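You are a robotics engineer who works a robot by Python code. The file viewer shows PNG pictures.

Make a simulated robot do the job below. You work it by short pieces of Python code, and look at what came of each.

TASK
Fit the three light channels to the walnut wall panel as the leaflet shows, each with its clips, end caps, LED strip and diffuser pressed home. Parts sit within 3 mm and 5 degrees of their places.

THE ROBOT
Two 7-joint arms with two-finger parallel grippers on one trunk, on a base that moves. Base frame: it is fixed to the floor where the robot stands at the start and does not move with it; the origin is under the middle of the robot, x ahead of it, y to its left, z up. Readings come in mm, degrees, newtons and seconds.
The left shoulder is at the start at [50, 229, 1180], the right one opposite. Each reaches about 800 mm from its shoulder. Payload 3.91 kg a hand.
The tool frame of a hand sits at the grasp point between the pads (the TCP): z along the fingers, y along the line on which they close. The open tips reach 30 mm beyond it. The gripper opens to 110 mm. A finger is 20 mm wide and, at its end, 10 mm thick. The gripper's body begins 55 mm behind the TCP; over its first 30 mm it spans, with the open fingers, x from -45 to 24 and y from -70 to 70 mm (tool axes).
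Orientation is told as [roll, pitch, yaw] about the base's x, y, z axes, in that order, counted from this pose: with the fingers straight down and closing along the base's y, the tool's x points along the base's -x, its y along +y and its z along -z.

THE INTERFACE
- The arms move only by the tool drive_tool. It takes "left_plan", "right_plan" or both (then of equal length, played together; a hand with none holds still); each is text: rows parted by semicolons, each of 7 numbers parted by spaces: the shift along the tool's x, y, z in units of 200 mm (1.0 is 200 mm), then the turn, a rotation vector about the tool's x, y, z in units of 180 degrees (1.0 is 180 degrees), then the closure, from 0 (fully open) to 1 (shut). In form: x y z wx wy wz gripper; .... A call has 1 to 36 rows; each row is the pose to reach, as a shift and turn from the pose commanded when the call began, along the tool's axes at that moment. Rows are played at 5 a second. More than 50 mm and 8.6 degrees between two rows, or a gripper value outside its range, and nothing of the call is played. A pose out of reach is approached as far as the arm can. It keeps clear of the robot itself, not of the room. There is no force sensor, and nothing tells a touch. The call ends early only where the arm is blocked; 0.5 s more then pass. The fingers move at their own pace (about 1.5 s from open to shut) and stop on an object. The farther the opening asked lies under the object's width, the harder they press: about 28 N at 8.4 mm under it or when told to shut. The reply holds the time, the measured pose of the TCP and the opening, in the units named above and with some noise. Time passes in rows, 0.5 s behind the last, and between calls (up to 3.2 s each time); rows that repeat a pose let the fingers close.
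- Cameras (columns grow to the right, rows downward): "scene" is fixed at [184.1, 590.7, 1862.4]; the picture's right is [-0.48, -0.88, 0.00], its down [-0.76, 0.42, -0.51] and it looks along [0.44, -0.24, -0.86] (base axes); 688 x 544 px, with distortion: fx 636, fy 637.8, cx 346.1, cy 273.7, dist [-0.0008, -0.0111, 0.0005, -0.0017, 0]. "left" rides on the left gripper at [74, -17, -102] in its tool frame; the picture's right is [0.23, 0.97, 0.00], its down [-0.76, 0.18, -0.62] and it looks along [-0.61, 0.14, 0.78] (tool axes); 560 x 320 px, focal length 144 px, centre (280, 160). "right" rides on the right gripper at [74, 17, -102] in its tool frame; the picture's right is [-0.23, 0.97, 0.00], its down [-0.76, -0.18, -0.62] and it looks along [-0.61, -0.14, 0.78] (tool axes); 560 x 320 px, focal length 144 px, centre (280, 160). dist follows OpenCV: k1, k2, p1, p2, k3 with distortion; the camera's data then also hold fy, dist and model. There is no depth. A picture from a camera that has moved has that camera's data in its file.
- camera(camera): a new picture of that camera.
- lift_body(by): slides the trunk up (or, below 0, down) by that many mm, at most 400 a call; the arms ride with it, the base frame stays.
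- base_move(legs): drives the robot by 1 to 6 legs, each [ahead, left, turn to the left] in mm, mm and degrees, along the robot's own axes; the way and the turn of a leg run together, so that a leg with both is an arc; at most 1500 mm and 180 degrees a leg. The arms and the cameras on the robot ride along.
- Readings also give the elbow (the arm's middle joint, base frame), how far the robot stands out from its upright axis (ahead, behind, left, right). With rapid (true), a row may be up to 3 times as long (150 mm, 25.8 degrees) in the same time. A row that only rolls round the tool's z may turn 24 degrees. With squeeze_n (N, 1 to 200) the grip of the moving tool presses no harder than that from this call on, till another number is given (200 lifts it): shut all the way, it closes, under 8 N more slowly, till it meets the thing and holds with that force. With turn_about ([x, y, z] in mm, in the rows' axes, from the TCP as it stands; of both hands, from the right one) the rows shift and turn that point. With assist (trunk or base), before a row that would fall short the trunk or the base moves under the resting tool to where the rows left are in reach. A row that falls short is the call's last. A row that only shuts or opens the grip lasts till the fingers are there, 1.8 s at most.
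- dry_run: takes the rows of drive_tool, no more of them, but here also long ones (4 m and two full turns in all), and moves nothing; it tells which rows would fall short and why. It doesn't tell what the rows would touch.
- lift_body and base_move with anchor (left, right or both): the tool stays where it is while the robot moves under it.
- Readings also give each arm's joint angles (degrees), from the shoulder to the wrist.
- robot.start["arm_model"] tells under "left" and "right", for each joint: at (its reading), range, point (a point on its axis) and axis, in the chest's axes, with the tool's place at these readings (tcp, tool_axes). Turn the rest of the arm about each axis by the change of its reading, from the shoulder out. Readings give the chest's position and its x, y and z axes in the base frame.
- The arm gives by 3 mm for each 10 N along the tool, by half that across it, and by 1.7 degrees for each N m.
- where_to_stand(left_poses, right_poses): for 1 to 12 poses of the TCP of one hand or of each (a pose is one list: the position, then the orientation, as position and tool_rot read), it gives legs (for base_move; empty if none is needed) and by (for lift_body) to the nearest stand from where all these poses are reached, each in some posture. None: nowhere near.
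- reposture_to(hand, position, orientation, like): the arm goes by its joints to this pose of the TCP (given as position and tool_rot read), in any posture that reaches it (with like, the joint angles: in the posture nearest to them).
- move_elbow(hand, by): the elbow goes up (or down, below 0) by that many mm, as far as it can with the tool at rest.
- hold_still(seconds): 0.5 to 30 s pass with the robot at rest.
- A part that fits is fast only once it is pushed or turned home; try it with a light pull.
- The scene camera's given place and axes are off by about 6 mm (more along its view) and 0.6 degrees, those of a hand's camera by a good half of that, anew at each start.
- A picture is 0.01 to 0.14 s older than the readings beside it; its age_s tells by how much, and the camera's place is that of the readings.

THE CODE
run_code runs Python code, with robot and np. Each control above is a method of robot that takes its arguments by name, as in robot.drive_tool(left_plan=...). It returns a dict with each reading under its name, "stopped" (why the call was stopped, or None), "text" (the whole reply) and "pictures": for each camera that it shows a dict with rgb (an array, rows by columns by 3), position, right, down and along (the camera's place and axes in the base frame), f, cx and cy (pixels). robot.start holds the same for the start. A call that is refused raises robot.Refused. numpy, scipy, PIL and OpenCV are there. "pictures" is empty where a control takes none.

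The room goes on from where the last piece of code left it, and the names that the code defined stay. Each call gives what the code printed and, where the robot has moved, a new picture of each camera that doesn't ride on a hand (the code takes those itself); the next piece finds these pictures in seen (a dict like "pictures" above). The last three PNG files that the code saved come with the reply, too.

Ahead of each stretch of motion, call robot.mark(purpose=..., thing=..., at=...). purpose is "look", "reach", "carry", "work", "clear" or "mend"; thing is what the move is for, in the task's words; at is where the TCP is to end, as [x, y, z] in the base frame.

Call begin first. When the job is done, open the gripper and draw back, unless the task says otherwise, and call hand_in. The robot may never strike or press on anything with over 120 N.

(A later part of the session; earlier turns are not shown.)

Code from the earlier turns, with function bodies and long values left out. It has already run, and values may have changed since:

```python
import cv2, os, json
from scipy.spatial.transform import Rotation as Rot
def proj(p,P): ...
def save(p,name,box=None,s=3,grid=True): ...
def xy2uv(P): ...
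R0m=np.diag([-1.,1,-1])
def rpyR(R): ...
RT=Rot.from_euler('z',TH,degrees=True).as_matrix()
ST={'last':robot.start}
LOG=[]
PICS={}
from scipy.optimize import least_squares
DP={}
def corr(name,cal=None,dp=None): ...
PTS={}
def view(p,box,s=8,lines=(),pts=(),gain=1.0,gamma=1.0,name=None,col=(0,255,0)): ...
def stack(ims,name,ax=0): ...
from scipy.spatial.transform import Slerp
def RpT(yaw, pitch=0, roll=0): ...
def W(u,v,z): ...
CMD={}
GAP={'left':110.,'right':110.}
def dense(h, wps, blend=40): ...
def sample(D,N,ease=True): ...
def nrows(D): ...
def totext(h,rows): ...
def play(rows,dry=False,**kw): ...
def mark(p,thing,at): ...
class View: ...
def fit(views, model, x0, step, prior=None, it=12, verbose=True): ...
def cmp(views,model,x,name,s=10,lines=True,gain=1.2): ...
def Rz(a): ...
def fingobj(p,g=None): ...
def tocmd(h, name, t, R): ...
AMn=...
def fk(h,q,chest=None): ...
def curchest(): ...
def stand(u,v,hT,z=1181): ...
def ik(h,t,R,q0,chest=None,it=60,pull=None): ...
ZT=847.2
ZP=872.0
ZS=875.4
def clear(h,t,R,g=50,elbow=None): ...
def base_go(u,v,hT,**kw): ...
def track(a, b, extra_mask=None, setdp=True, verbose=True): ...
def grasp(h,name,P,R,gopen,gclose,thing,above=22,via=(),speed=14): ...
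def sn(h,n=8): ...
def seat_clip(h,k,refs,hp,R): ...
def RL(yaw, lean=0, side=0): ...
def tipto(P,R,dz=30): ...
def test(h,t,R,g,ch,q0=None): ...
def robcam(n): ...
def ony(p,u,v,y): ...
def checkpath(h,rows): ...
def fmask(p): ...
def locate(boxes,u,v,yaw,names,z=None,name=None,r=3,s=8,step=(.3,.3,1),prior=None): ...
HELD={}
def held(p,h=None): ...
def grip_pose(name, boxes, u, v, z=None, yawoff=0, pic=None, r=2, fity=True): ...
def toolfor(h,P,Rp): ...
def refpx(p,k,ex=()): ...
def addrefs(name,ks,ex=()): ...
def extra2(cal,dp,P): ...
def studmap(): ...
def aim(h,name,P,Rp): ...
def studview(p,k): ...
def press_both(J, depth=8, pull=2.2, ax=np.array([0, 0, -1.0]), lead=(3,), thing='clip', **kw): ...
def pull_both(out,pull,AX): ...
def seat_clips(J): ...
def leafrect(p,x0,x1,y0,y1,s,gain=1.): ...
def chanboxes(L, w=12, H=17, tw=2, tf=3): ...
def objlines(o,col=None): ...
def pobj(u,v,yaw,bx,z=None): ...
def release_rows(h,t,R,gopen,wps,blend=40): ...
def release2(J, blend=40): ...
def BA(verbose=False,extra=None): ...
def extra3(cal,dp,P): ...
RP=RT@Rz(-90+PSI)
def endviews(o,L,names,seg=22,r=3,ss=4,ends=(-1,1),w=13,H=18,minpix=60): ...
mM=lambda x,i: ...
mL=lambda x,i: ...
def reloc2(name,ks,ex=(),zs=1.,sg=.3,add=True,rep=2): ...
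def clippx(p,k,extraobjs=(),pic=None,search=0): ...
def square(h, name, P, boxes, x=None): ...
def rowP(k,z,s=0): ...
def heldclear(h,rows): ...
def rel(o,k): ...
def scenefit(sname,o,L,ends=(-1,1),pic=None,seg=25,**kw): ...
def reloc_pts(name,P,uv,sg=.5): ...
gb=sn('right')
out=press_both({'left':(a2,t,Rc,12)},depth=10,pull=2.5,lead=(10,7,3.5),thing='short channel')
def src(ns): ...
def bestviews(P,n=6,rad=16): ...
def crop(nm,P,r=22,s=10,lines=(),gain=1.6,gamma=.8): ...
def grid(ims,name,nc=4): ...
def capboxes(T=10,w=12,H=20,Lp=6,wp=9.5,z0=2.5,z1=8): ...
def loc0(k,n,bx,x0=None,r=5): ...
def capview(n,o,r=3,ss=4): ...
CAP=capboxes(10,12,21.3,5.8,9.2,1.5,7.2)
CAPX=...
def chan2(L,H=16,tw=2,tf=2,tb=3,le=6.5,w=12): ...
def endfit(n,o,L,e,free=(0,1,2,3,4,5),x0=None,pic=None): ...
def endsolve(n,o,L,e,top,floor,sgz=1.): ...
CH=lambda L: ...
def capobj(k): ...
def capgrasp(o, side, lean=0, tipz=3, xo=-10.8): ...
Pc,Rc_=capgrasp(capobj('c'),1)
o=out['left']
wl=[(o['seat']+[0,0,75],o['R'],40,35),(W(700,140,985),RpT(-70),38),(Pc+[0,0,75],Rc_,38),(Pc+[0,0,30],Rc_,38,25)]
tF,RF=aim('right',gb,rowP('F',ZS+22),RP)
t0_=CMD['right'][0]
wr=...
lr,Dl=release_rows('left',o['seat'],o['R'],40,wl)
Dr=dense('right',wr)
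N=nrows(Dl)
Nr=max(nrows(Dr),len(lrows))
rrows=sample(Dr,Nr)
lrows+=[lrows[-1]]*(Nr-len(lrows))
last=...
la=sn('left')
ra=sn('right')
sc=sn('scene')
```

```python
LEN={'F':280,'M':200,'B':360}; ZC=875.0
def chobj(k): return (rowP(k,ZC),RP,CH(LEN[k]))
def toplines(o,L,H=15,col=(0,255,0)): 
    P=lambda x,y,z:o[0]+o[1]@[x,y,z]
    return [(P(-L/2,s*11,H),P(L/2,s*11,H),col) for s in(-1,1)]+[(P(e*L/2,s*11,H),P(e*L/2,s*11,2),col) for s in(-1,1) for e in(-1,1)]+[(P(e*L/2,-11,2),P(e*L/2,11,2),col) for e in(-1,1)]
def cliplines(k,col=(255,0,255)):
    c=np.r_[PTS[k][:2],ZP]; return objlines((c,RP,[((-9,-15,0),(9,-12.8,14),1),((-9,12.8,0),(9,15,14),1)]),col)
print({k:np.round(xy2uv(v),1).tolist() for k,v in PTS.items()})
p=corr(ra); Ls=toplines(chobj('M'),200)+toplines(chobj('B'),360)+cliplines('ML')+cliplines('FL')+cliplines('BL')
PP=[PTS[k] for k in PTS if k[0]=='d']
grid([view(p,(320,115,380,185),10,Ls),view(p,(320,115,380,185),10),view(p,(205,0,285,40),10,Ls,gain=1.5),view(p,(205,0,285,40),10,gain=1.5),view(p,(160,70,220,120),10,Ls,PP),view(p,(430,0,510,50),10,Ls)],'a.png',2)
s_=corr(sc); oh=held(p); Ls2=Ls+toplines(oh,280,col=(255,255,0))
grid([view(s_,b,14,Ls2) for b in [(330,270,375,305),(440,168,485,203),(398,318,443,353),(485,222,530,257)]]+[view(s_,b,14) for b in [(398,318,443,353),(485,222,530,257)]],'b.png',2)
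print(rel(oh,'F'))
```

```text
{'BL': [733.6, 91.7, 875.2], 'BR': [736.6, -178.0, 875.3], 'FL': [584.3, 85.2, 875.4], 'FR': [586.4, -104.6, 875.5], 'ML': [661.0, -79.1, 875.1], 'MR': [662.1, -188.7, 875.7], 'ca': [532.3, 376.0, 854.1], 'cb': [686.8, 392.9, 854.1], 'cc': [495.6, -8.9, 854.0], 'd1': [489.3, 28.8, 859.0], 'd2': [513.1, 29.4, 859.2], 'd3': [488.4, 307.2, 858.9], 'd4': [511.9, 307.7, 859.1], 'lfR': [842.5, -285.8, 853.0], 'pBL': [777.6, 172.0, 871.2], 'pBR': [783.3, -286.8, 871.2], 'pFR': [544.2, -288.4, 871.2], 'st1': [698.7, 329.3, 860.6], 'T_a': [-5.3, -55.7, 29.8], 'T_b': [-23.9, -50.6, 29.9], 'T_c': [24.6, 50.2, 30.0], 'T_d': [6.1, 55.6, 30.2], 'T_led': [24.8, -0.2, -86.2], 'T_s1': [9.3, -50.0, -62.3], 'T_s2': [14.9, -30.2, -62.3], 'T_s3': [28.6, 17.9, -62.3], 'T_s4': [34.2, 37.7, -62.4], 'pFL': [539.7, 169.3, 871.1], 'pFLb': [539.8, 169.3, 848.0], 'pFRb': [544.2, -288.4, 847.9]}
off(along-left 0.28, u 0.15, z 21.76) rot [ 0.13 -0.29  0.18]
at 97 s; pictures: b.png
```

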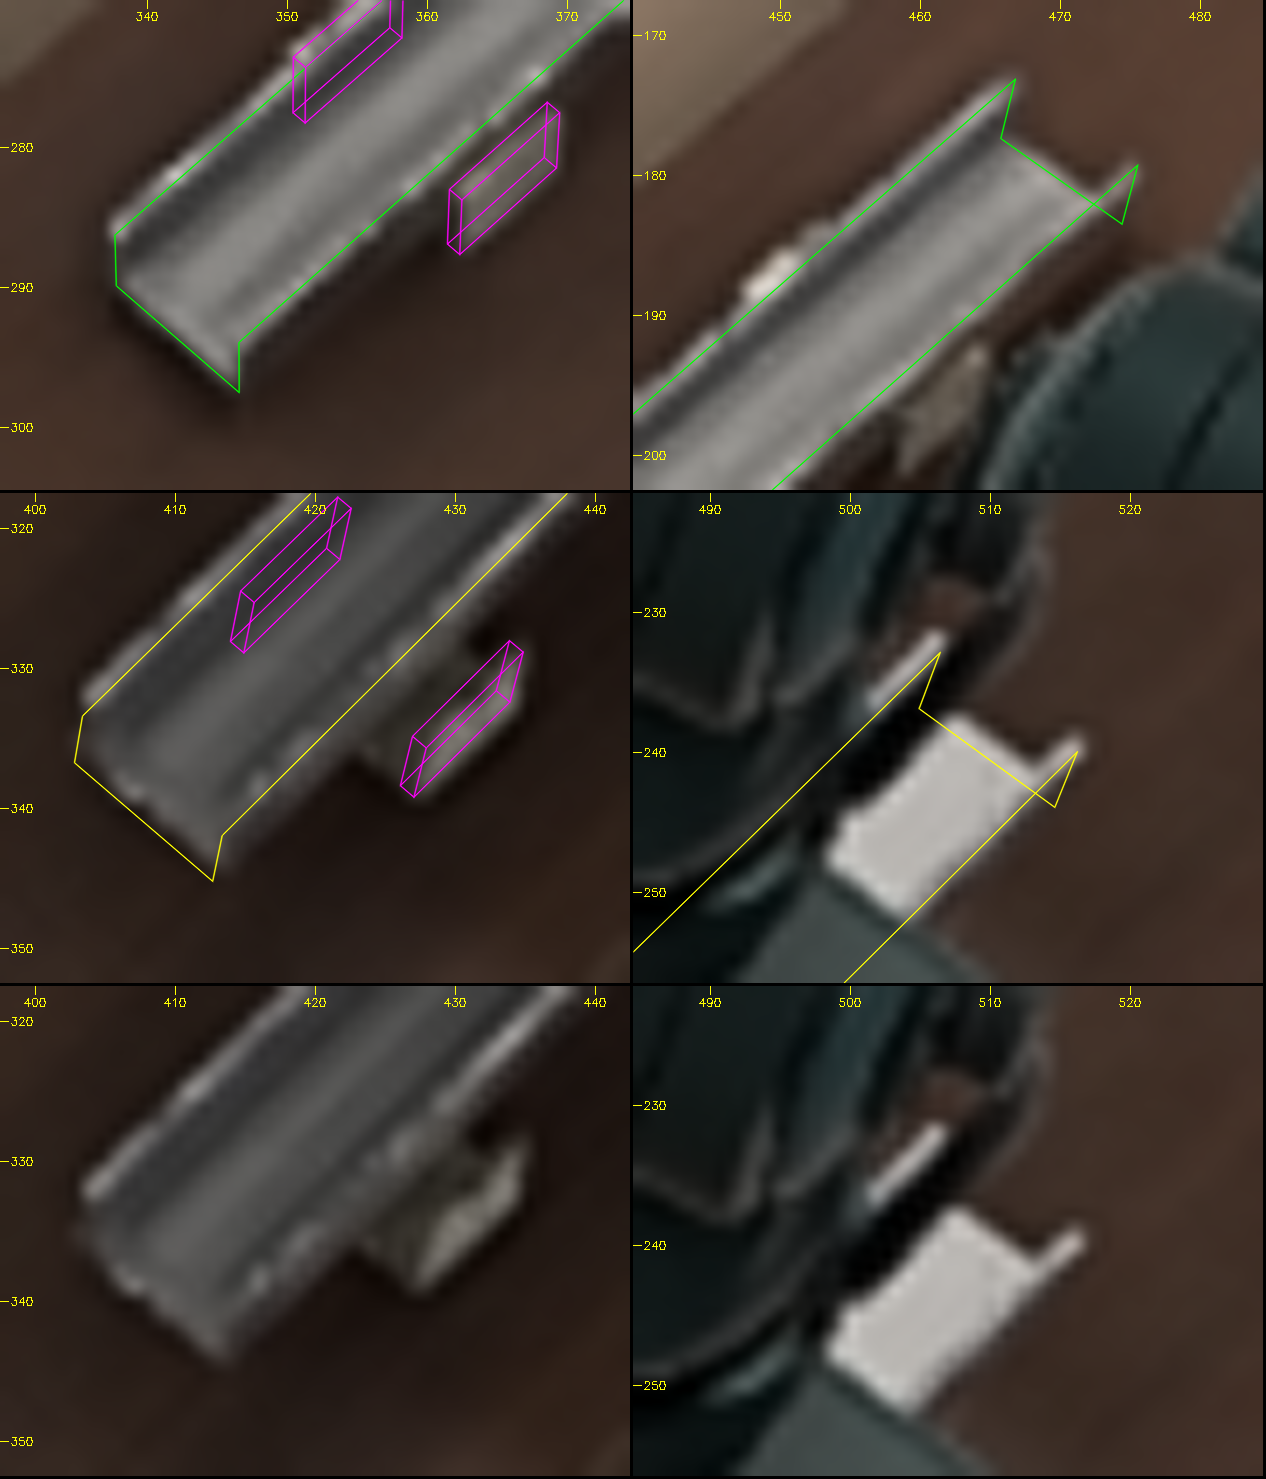

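View a.png

```text
The path a.png is not an absolute path, it should start with `/`. Maybe you meant /a.png?
```

```python
grid([view(p,(320,115,380,185),9,Ls),view(p,(320,115,380,185),9),view(p,(205,0,285,40),9,Ls,gain=1.5),view(p,(205,0,285,40),9,gain=1.5),view(p,(160,70,220,120),9,Ls,PP),view(p,(430,0,510,50),9,Ls)],'a2.png',2)
```

```text
at 97 s; pictures: a2.png
```

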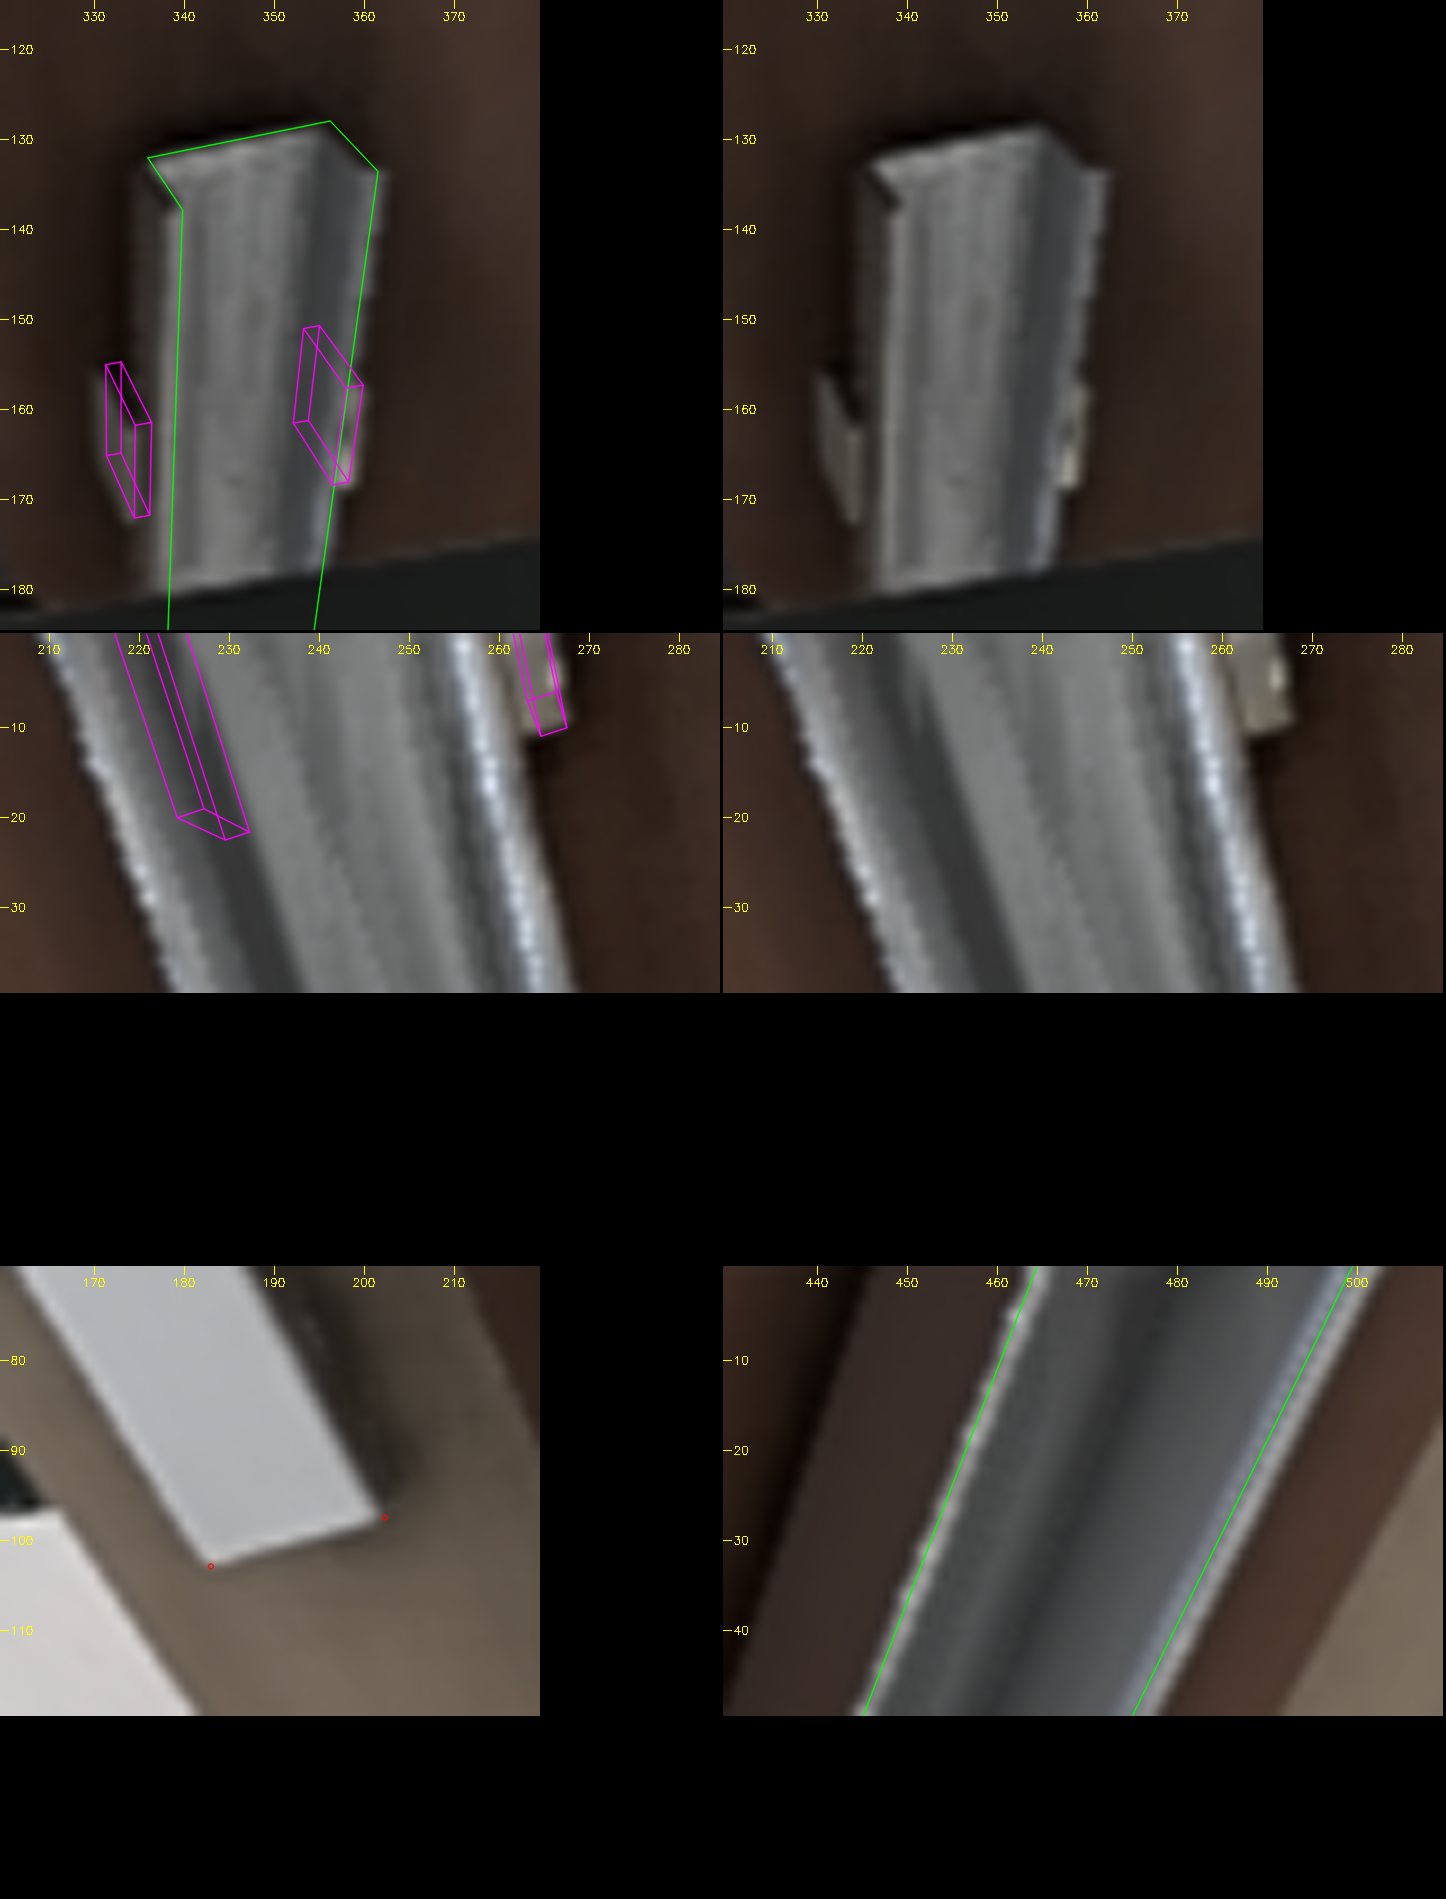

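```python
reloc_pts(ra,[rowP('M',ZC+15,100)+RP@[0,11,0],rowP('M',ZC+15,100)+RP@[0,-11,0],PTS['d1'],PTS['d2'],np.r_[PTS['FL'][:2],ZP]+RP@[9,15,0],np.r_[PTS['ML'][:2],ZP+14]+RP@[9,15,0]],[(361.3,133.8),(338.8,137.5),(183,103.1),(202,97.5),(267.7,9.7),(358.7,168.7)],.4)
p=corr(ra); oh=held(p); print(rel(oh,'F'))
def pts_on(o,L,spec,H=15): return np.array([o[0]+o[1]@[e*L/2,s*11,H if top else 2] for e,s,top in spec])
PB=pts_on(chobj('B'),360,[(-1,1,1),(1,1,1),(1,-1,1),(-1,-1,0)]); eB=np.array([(337.6,285.6),(466.8,172.7),(475.6,178.9),(346.3,297.2)])-proj(s_,PB); print(eB.round(2))
PF=pts_on(oh,280,[(-1,1,1),(1,1,1),(1,-1,1),(-1,-1,0)]); uvF=np.array([(403.6,332.4),(506.6,231.7),(516.6,238.8),(413.4,344.2)]); print((uvF-proj(s_,PF)).round(2))
s=least_squares(lambda x:np.r_[((proj(s_,PF+RP@x)+eB.mean(0)-uvF)/.4).ravel(),x[1]/.6,x[2]/.8],[0,0,0]); print('shift right,u,z',s.x.round(2))
```

```text
R140 tool [585.97 -12.08 931.77] [  0.1   -0.21 -89.19] tool-cmd [ 2.18 -0.86  0.69] res [ 0.2  -0.13  0.96  0.43 -0.2  -0.24  0.14 -0.05 -0.32  0.25 -0.46 -0.47]
off(along-left 0.22, u 0.26, z 21.58) rot [ 0.1  -0.24  0.21]
[[-0.11 -0.69]
 [-0.02 -0.45]
 [ 0.04 -0.4 ]
 [-0.28 -0.34]]
[[ 0.21 -1.  ]
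 [ 0.25 -1.22]
 [ 0.45 -1.2 ]
 [ 0.71 -1.01]]
shift right,u,z [1.46 0.1  0.17]
at 97 s; pictures: none, as the robot has not moved
```

```python
ti,Ri,bx=HELD['right']; HELD['right']=(ti-[1.2,0,0],Ri,bx)
x=locate(CAP,*CAPX['c'],[la],name='c.png',s=10); print(x)
oc=pobj(*x,CAP); Pc,Rc_=capgrasp(oc,1); tl,Rl=tocmd('left',la,Pc,Rc_); print(xy2uv(tl-CMD['left'][0]),rpyR(RT.T@Rl))
tF,RF=aim('right',ra,rowP('F',ZS),RP); print(xy2uv(tF-CMD['right'][0]),rpyR(RT.T@RF))
```

```text
fit [743.17 391.04 136.08] rms 4.26 it 0
[743.17089168 391.03923634 136.07658761]
[  1.33253443  -0.04973768 -30.21883126] [  0.07078972   0.19886739 -43.85850225]
[ -0.21609749   0.82713036 -21.62366469] [ -0.01823612   0.26969247 -89.5369459 ]
at 97 s; pictures: c.png
```

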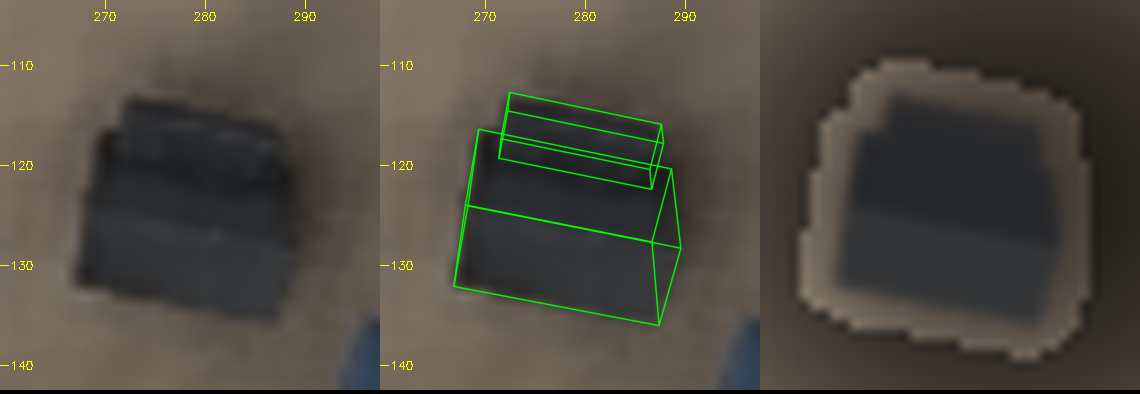

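```python
def locate4(bx,x,n,z=None,pic=None,sz=2.):
    z=ZT if z is None else z
    m=lambda y,i:[(W(y[0],y[1],z+y[3]),RT@Rz(y[2]),bx)]; y=np.r_[x[:3],0]
    for r_ in range(2): v=capview(n,m(y,0)[0],ss=6); y=fit([v],m,y,[.2,.2,.6,.4],prior=[9,9,9,sz],verbose=r_==1)
    if pic: cmp([v],m,y,pic,10)
    return m(y,0)[0]
oc=locate4(CAP,x,la)
Pc,Rc_=capgrasp(oc,1); tl,Rl=tocmd('left',la,Pc,Rc_); print(xy2uv(tl-CMD['left'][0]))
tl[2]=max(tl[2],ZT+32)
mark('work','medium light channel',tF)
DN=np.array([0,0,-1.]); g=GAP['right']
rr=[(tF-DN*s,RF,g) for s in(15,8,3,0,-4,-8,-11)]
ll=sample(dense('left',[(tl+[0,0,18],Rl,38,14),(tl,Rl,38,14)],8),len(rr))
play({'left':ll,'right':rr})
rb=sn('right'); track(ra,rb); seat=PICS[ra]['cmd'][0]+(corr(rb)['tool'][0]-corr(ra)['tool'][0]); print('seat-aim',xy2uv(seat-tF).round(2),'force',(CMD['right'][0]-seat)@DN/.3, rel(held(corr(rb)),'F'))
lb=sn('left'); track(la,lb); oc2=locate4(CAP,np.r_[xy2uv(oc[0])[:2],136],lb,z=oc[0][2],pic='c.png')
t,R=corr(lb)['tool']; print('cap in tool',R.T@(oc2[0]-t),R.T@(oc[0]-t))
```

```text
fit [743.26 391.03 136.51  -0.27] rms 4.25 it 0
[  1.47912568   0.0022581  -30.49096726]
left at [750.7 385.4 880.7] [  0.    0.1 -43.7] meas-cmd [-0.3  0.9  1. ] [-0.1 -0.  -0.3] gap 38.5 q [66.8, 82.5, -84.0, 97.0, 84.9, -73.7, -22.4] t 98.3
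right at [585.5 -13.5 908.2] [  0.2   0.3 -89.7] meas-cmd [ 2.  -3.1  9.7] [ 0.  -0.2 -0.2] gap 22.9 q [76.9, 2.5, -95.4, 112.1, -104.6, 89.2, 13.6] t 98.3
{"left joints allow a turn about the tool's z of": [150.0, -190.0], "right joints allow a turn about the tool's z of": [170.0, -180.0]}
bias right [ 1.25 -1.59  9.14] [ 0.08 -0.25 -0.15]
 track R140 -> R142 n 46 med 1.22 moved [ -1.61   0.42 -24.67] rot [ 0.69 -0.32 -0.42] tool [584.36 -11.66 907.1 ] tool-cmd [ 0.79 -1.26  8.64]
seat-aim [-1.4  -0.41 -3.04] force 26.522229018693224 off(along-left -0.12, u -1.14, z -3.06) rot [ 0.43  0.44 -0.22]
bias left [ 0.09 -1.    0.41] [-0.12  0.02 -0.27]
 track L139 -> L143 n 33 med 1.17 moved [  1.08   0.39 -28.99] rot [0.44 0.11 1.27] tool [750.7  383.98 881.43] tool-cmd [-0.26 -0.52  1.72]
fit [744.5  391.67 135.55  -1.85] rms 4.98 it 2
cap in tool [ 9.65946755  1.2052914  36.39332052] [10.13009809 -0.10730073 34.53915865]
at 98 s; pictures: scene, c.png
```

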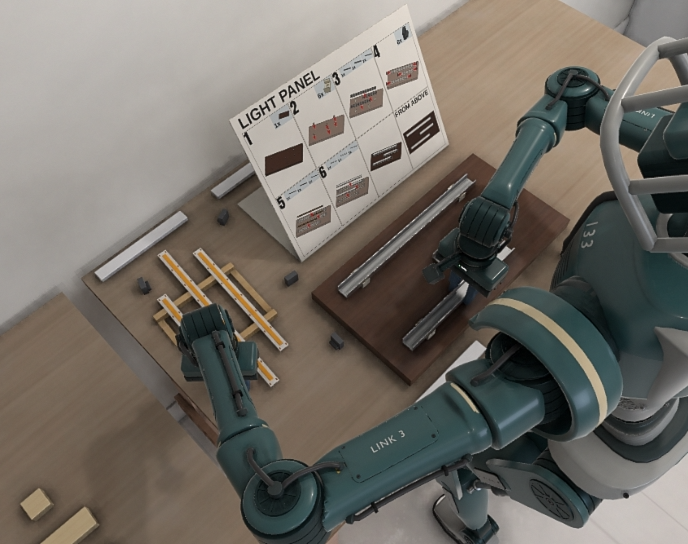

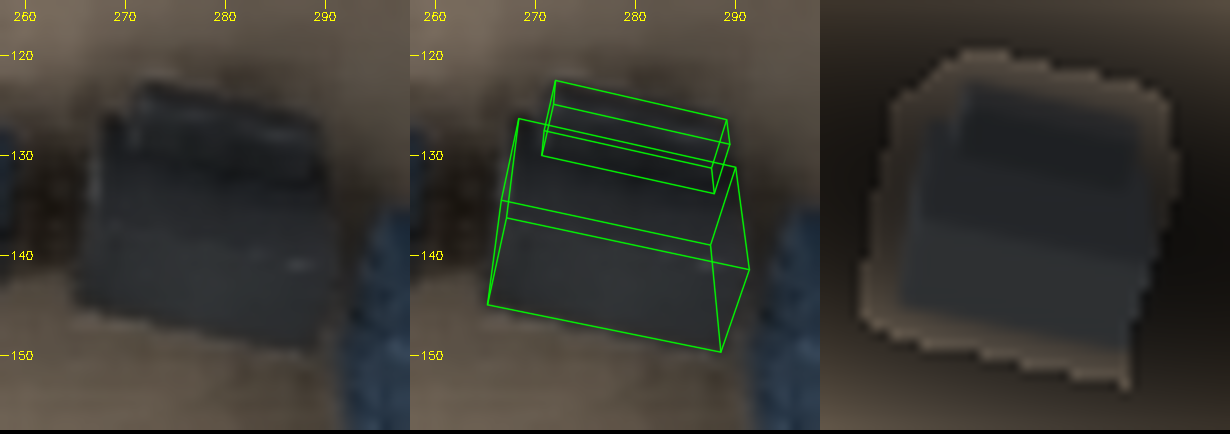

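```python
seat=tF+[0,0,-2.3]
tl2=tl-Rl[:,0]*1.0+[0,0,-.5]
play({'right':[(seat+DN*1,RF,g),(seat-DN*2.2,RF,g),(seat-DN*2.2,RF,g)],'left':[(tl2,Rl,38),(tl2,Rl,38),(tl2,Rl,12)]})
def heldmask(p,r=9):
    m=np.zeros(p['rgb'].shape[:2],np.uint8); o=held(p)
    for lo,hi,_ in o[2]:
        xs=np.linspace(lo[0],hi[0],12)
        for a_,b_ in zip(xs[:-1],xs[1:]):
            cs=np.array([[x,y,z] for x in(a_,b_) for y in(lo[1],hi[1]) for z in(lo[2],hi[2])])@o[1].T+o[0]
            if ((cs-p['position'])@p['along']).min()>15: cv2.fillConvexPoly(m,cv2.convexHull(np.int32(np.clip(proj(p,cs),-2000,2000))),1)
    return cv2.dilate(m,np.ones((r,r),np.uint8))
rc=sn('right'); DP[rc]=DP[rb].copy(); d=track(rb,rc,heldmask(corr(rb)))
lc=sn('left'); track(lb,lc)
p=corr(rc); grid([view(p,(320,115,380,185),8,Ls),view(p,(205,0,285,70),8,Ls,gain=1.5),view(corr(lc),(245,110,315,180),8,objlines(oc),gain=1.6)],'a.png',3)
```

```text
right at [585.6 -13.4 908.3] [  0.2   0.3 -89.7] meas-cmd [ 2.  -3.  -1.1] [ 0.  -0.2 -0.2] gap 22.9 q [77.0, 2.6, -95.4, 112.4, -104.5, 89.2, 13.8] t 99.2
left at [752.8 385.7 880.1] [ -0.    0.2 -43.6] meas-cmd [1.1 1.9 0.9] [-0.1  0.1 -0.2] gap 23.1 q [66.9, 82.5, -83.8, 96.9, 84.9, -74.0, -22.3] t 99.2
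{"left joints allow a turn about the tool's z of": [150.0, -190.0], "right joints allow a turn about the tool's z of": [170.0, -180.0]}
bias right [ 1.27 -1.5  -1.7 ] [ 0.07 -0.23 -0.15]
 track R142 -> R144 n 24 med 0.05 moved [ 0.04  0.01 -0.01] rot [-0.03  0.03 -0.  ] tool [584.4  -11.65 907.09] tool-cmd [ 0.83 -1.25 -2.26]
bias left [0.86 1.13 1.31] [-0.1   0.08 -0.21]
 track L143 -> L145 n 50 med 0.3 moved [ 1.47  0.54 -0.16] rot [-0.01  0.17  0.1 ] tool [752.16 384.52 881.27] tool-cmd [0.48 0.7  2.07]
at 99 s; pictures: scene, a.png
```

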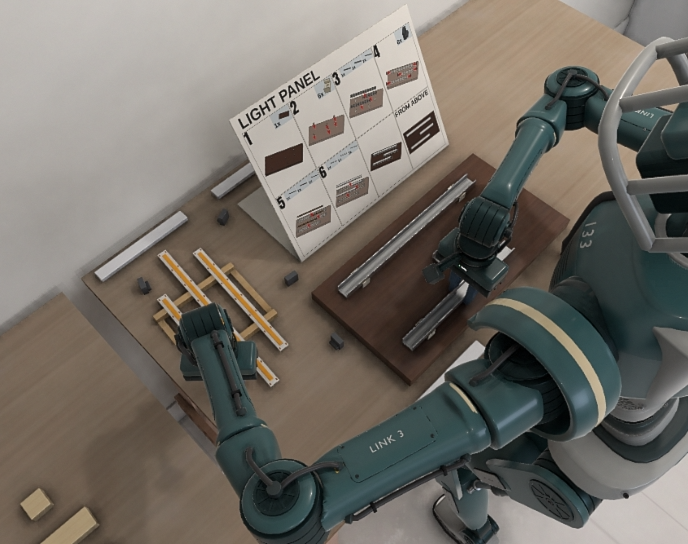

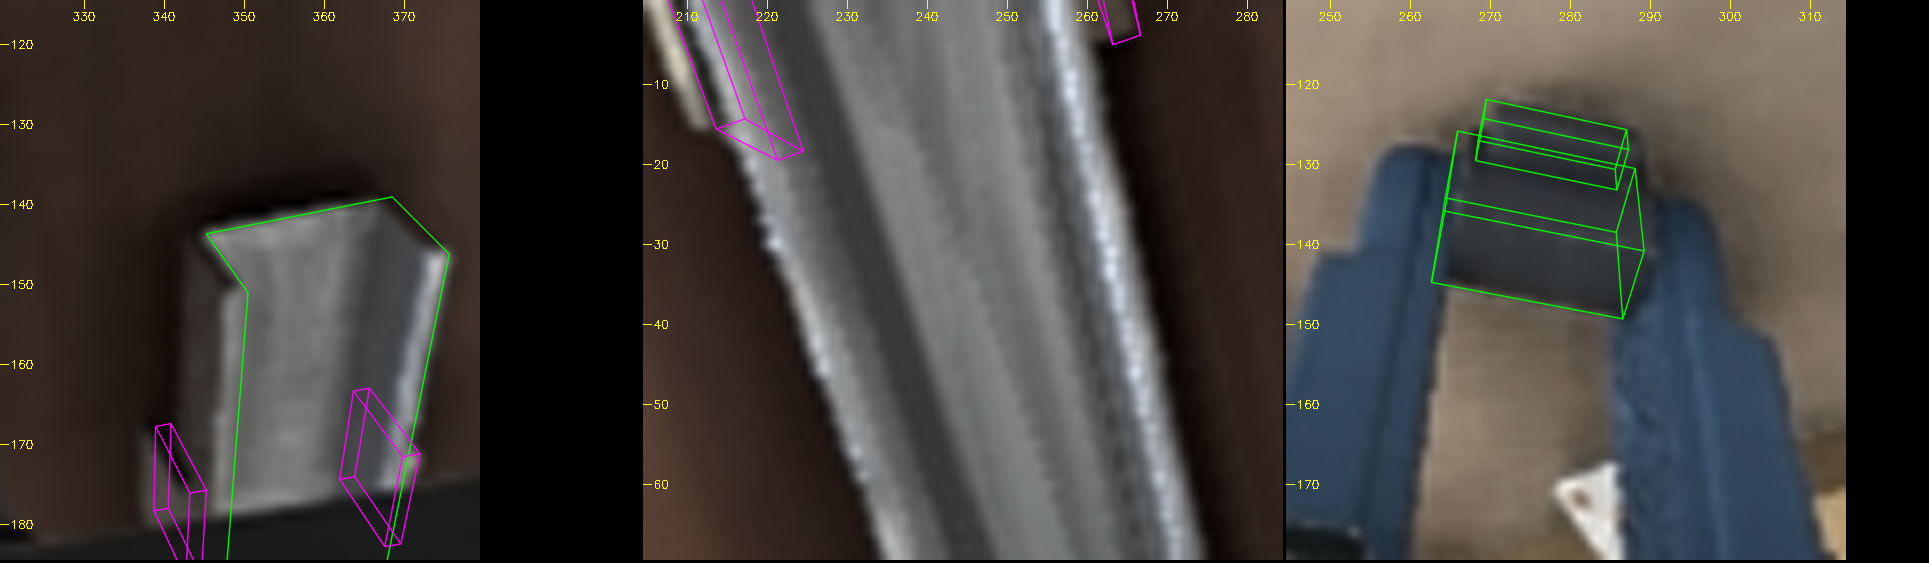

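```python
def capinhand(h,n,side,z0=33.8,x0=11.3,pic=None,lean=0,sz=1.0):
    # cap squared by the pads; fit x, y, z (and pitch prior) in the tool frame
    p=corr(n); t,R=p['tool']; fo=fingobj(p)
    Ri=lambda a:Rot.from_rotvec([0,np.radians(a),0]).as_matrix()@(np.diag([1.,-1,-1]) if side>0 else R0m)
    m=lambda y,i:[(t+R@[y[0],y[1],y[2]],R@Ri(y[3]),CAP),fo]
    y=np.array([side*x0,-.4,z0,lean])
    for r_ in range(2):
        v=View(p,(240,105,320,175),5).focus(m(y,0)[:1],2); y=fit([v],m,y,[.2,.2,.3,.6],prior=[4,1,sz,1],verbose=r_==1)
    if pic: cmp([v],m,y,pic,7,gain=1.6)
    HELD[h]=(y[:3].copy(),Ri(y[3]),CAP); return y
capinhand('left',lc,1,pic='c.png')
Pa,Ra=capgrasp(capobj('a'),1,xo=-11.3); print(xy2uv(Pa),rpyR(RT.T@Ra))
for dz in(0,30,80): print(test('right',Pa+[0,0,dz],Ra,34,curchest(),np.array(ST['last']['right_joint angles'])))
wr=[(seat+[0,0,58],RF,40,30),(W(545,-190,968),RpT(-80),35),(Pa+[0,0,60],Ra,34),(Pa+[0,0,30],Ra,34,25)]
rr,Dr=release_rows('right',seat,RF,40,wr); rrows=rr+sample(Dr,nrows(Dr)); checkpath('right',rrows)
play({'right':rrows+[(Pa,Ra,34)]},dry=True);
```

```text
fit [11.58  0.49 33.59 -0.13] rms 4.69 it 0
[ 506.73793261 -240.9877801   880.2       ] [  0.    0.  -76.5]
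([78, 52, -111, 144, -121, 81, -9], 46, {'leaf': 285, 'wall': 551, 'low': 3})
([80, 54, -106, 144, -114, 84, -10], 72, {'leaf': 296, 'wall': 551, 'low': 33})
([85, 56, -94, 144, -99, 89, -10], 95, {'leaf': 318, 'wall': 551, 'low': 83})
right path clearance {'leaf': 232, 'wall': 429, 'low': 30} ik err 78.3 q end [  76.   55. -101.  144. -114.   87.  -11.]
right hand would fall short: row 9, 10, 11, 12, 13 (row 9: joint 4 at its end (1 is at the shoulder); short by 19.0 mm and 1.0 degrees; the last pose is in reach with the trunk moved by 50.0 mm; with assist the robot looks for a place from which the rows are in reach)
at 99 s; pictures: scene, c.png
```

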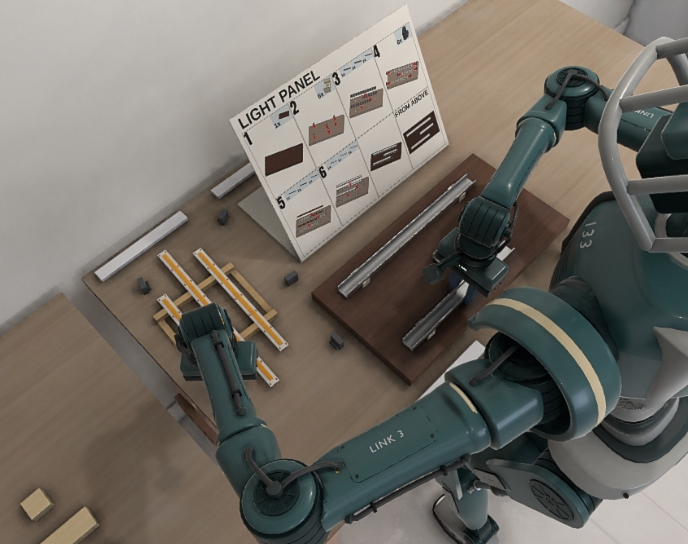

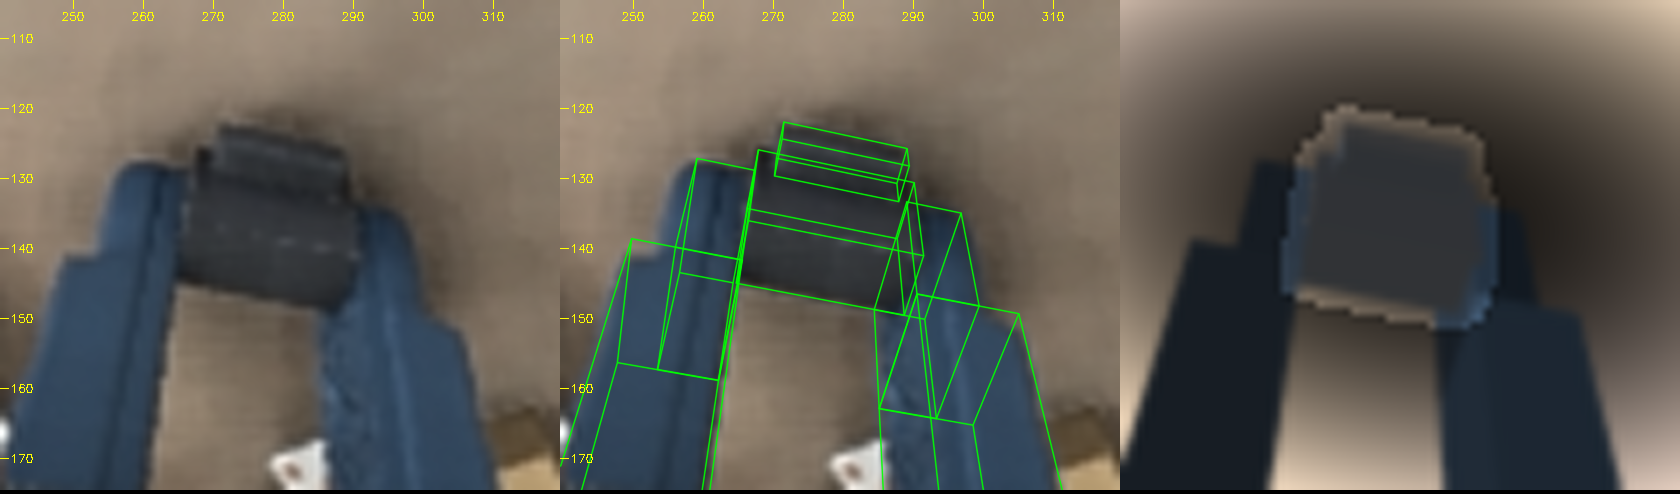

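```python
def capgoal(k,e,back=0,up=0):
    # e=+1 right end, -1 left end ; cap frame: x into the channel
    R=RP@Rz(180) if e>0 else RP
    return rowP(k,ZC+up,-e*(LEN[k]/2+back)),R
def captool(k,e,side,back=0,up=0):
    P,Rp=capgoal(k,e,back,up); Ri=np.diag([1.,-1,-1]) if side>0 else R0m; R=Rp@Ri.T; return P-R@[side*11.3,0,33.5],R
def ikpath(h,poses,ch,q0):
    q=np.array(q0,float); t,R,_,_=fk(h,q,ch)
    for nm,(t1,R1) in poses:
        sl=Slerp([0,1],Rot.from_matrix([R,R1])); em=0
        for a in np.linspace(0,1,10)[1:]:
            q,e,P=ik(h,t+(t1-t)*a,sl(a).as_matrix(),q,ch,it=25); em=max(em,e)
        t,R=t1,R1; print('  ',h,nm,np.round(xy2uv(t)),round(rpyR(RT.T@R)[2]),np.round(q).astype(int),'e',round(e),round(em),clear(h,t,R,34,P[3]))
up=lambda p,d:(p[0]+[0,0,d],p[1])
for st_ in [(250,100,-15),(240,85,-8)]:
    ch=stand(*st_,1178); print(st_)
    ikpath('right',[('a+60',up(capgrasp(capobj('a'),1),60)),('a',capgrasp(capobj('a'),1)),('Fr',captool('F',1,1)),('b',capgrasp(capobj('b'),1)),('Mr',captool('M',1,1)),('Br',captool('B',1,1))],ch,ST['last']['right_joint angles'])
    ikpath('left',[('mid',(W(620,260,980),RpT(20))),('Fl',captool('F',-1,1,10,50)),('Bl',captool('B',-1,1)),('d',capgrasp(capobj('d'),-1)),('Ml',captool('M',-1,-1)),('Bl',captool('B',-1,-1))],ch,ST['last']['left_joint angles'])
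```

```text
(250, 100, -15)
   right a+60 [ 507. -241.  940.] -76 [ 86  70 -96 130 -97  83 -57] e 0 0 {'leaf': 309, 'wall': 551, 'low': 63}
   right a [ 507. -241.  880.] -76 [  79   68 -101  127 -106   76  -57] e 0 0 {'leaf': 286, 'wall': 551, 'low': 3}
   right Fr [ 587. -161.  908.] -89 [  82   46  -96  116 -100   82  -35] e 0 0 {'leaf': 231, 'wall': 480, 'low': 31}
   right b [681. 195. 880.] -92 [  73  -23  -91   54 -106   86  -25] e 12 12 {'leaf': 140, 'wall': 385, 'low': 3}
   right Mr [ 663. -245.  908.] -89 [ 77  46 -86  94 -99  85 -57] e 0 0 {'leaf': 156, 'wall': 404, 'low': 31}
   right Br [ 737. -234.  908.] -89 [ 79  32 -86  73 -98  85 -65] e 0 0 {'leaf': 84, 'wall': 329, 'low': 31}
   left mid [620. 260. 980.] 20 [ 78  70 -79 136  87 -93 100] e 0 0 {'leaf': 252, 'wall': 441, 'low': 103}
   left Fl [584. 152. 958.] 91 [  58   41  -63  134   75 -109  172] e 64 64 {'leaf': 248, 'wall': 461, 'low': 81}
   left Bl [733. 148. 908.] 91 [ 61  39 -66 102  69 -98 162] e 0 48 {'leaf': 91, 'wall': 334, 'low': 31}
   left d [825. 174. 880.] -7 [ 71  37 -80  78  76 -85  49] e 0 0 {'leaf': 19, 'wall': 245, 'low': 3}
   left Ml [660. -23. 908.] -89 [ 76  13 -88  91  76 -90   4] e 0 0 {'leaf': 160, 'wall': 406, 'low': 31}
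   left Bl [733. 148. 908.] -89 [ 76  42 -86 102  79 -87 -14] e 0 0 {'leaf': 91, 'wall': 333, 'low': 31}
(240, 85, -8)
   right a+60 [ 507. -241.  940.] -76 [ 86  78 -97 135 -98  83 -53] e 0 0 {'leaf': 309, 'wall': 551, 'low': 63}
   right a [ 507. -241.  880.] -76 [  79   75 -102  132 -108   75  -52] e 0 0 {'leaf': 286, 'wall': 551, 'low': 3}
   right Fr [ 587. -161.  908.] -89 [  82   53  -97  120 -101   81  -30] e 0 0 {'leaf': 231, 'wall': 480, 'low': 31}
   right b [681. 195. 880.] -92 [  75  -18  -92   57 -103   85  -21] e 0 0 {'leaf': 140, 'wall': 385, 'low': 3}
   right Mr [ 663. -245.  908.] -89 [ 79  54 -89 100 -98  83 -53] e 0 0 {'leaf': 156, 'wall': 404, 'low': 31}
   right Br [ 737. -234.  908.] -89 [ 80  41 -89  80 -97  83 -60] e 0 0 {'leaf': 84, 'wall': 329, 'low': 31}
   left mid [620. 260. 980.] 20 [ 82  62 -82 128  87 -93  94] e 0 0 {'leaf': 252, 'wall': 441, 'low': 103}
   left Fl [584. 152. 958.] 91 [  66   38  -71  128   77 -104  172] e 42 42 {'leaf': 248, 'wall': 483, 'low': 81}
   left Bl [733. 148. 908.] 91 [ 66  31 -71  93  70 -97 156] e 0 29 {'leaf': 91, 'wall': 334, 'low': 31}
   left d [825. 174. 880.] -7 [ 74  26 -82  67  76 -85  42] e 0 0 {'leaf': 19, 'wall': 245, 'low': 3}
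   left Ml [660. -23. 908.] -89 [ 77   6 -89  85  77 -89  -3] e 0 0 {'leaf': 160, 'wall': 406, 'low': 31}
   left Bl [733. 148. 908.] -89 [ 78  33 -88  93  79 -86 -21] e 0 0 {'leaf': 91, 'wall': 333, 'low': 31}
at 99 s; pictures: none, as the robot has not moved
```

```python
def prepose(P,R,st_):
    t0_,R0_=curchest(); t1,R1=stand(*st_,t0_[2]); y0=np.degrees(np.arctan2(R0_[1,0],R0_[0,0])); Q=Rz(y0)@R1.T
    return t0_+Q@(P-t1),Q@R
ST1=(230,100,-4)
Pr,Rr=prepose(Pa+[0,0,65],Ra,ST1); Pl,Rl=prepose(W(722,225,965),RpT(62),ST1); print(xy2uv(Pr),xy2uv(Pl))
wr=[(seat+[0,0,60],RF,40,30),(W(600,-230,965),RpT(-84),36),(Pr,Rr,34)]
tl0=CMD['left'][0]; wl=[(tl0+[0,0,25],CMD['left'][1],None,15),(tl0+W(0,-30,80),RpT(-30),None),(Pl,Rl,None)]
rr,Dr=release_rows('right',seat,RF,40,wr); Dl=dense('left',wl); N=max(nrows(Dl),nrows(Dr)+2); rrows=rr+sample(Dr,N-2); lrows=sample(Dl,N); print(N)
checkpath('right',rrows); checkpath('left',lrows); print(min(np.linalg.norm(a[0]-b[0]) for a,b in zip(lrows,rrows)))
r=robot.dry_run(left_plan=totext('left',lrows),right_plan=totext('right',rrows)); print(r['text'])
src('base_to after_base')
```

```text
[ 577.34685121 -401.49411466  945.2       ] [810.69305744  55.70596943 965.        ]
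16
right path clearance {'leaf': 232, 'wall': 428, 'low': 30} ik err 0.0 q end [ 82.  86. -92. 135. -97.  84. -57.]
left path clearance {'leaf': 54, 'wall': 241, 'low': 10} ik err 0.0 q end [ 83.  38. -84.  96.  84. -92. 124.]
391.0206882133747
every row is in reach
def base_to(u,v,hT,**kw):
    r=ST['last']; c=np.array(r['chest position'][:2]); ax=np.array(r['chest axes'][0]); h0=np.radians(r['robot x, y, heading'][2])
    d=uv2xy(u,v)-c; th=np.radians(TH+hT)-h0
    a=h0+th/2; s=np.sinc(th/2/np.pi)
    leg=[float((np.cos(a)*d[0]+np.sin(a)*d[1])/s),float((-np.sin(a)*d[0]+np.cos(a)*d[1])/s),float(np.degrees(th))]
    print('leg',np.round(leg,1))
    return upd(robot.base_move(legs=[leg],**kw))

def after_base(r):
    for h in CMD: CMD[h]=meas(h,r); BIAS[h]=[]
at 99 s; pictures: scene
```

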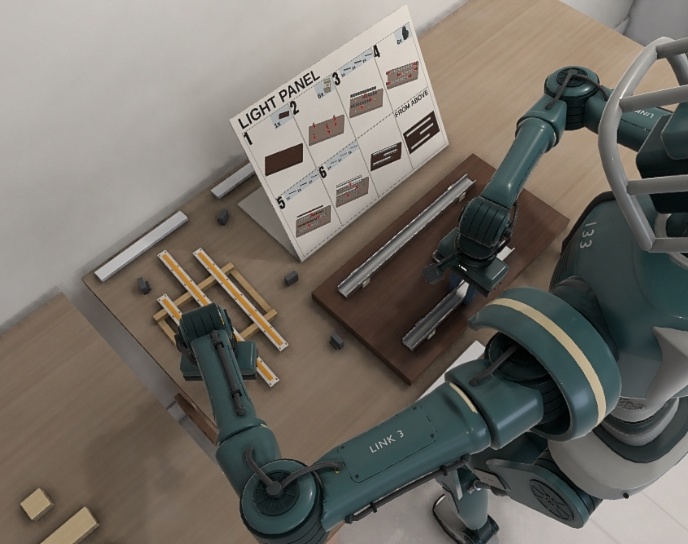

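```python
mark('reach','end cap',Pa+[0,0,65])
play({'left':lrows,'right':rrows})
base_go(*ST1)
la=sn('left'); ra=sn('right'); sc=sn('scene')
Ls=sum([toplines(chobj(k),LEN[k]) for k in 'FMB'],[])
stack([view(corr(la),(0,0,560,320),2,objlines(held(corr(la)))+Ls),view(corr(ra),(0,0,560,320),2,objlines(capobj('a'))+Ls)],'h.png'); print(la,ra,sc)
view(corr(sc),(300,150,600,400),5,Ls,name='s.png');
```

```text
left at [809.4  56.5 964.9] [-0.1 -0.2 59.8] meas-cmd [-1.3  0.8 -0.1] [ 0.1 -0.2  0. ] gap 22.9 q [82.4, 37.7, -83.7, 96.1, 84.0, -92.2, 124.0] t 103.0
right at [ 579.1 -403.   944.6] [  0.1   0.3 -78.8] meas-cmd [ 1.7 -1.5 -0.6] [ 0.3 -0.  -0.1] gap 34.1 q [76.8, 85.4, -86.4, 134.4, -97.3, 83.7, -58.1] t 103.0
{"left joints allow a turn about the tool's z of": [290.0, -50.0], "right joints allow a turn about the tool's z of": [230.0, -110.0]}
leg [-97.2 142.    2.2]
left uvz [723.1 224.7 965.4] rpyT [-0.2 -0.1 61.6] gap 22.9 q [82.3, 37.7, -83.7, 96.1, 84.0, -92.2, 123.9] elb [ 567.  481. 1150.]
right uvz [ 509. -241.  944.] rpyT [  0.1   0.1 -76.7] gap 34.1 q [76.8, 85.3, -86.4, 134.5, -97.5, 83.8, -57.8] elb [ 285. -439. 1171.]
t 105.0 stopped None base [195.8, 159.5, 11.6] chest [ 230.7  102.  1178.1] out [543.0, 295.0, 467.0, 599.0]
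bias left [0. 0. 0.] [0. 0. 0.]
bias right [0. 0. 0.] [0. 0. 0.]
L146 R147 S148
at 105 s; pictures: scene, h.png, s.png
```

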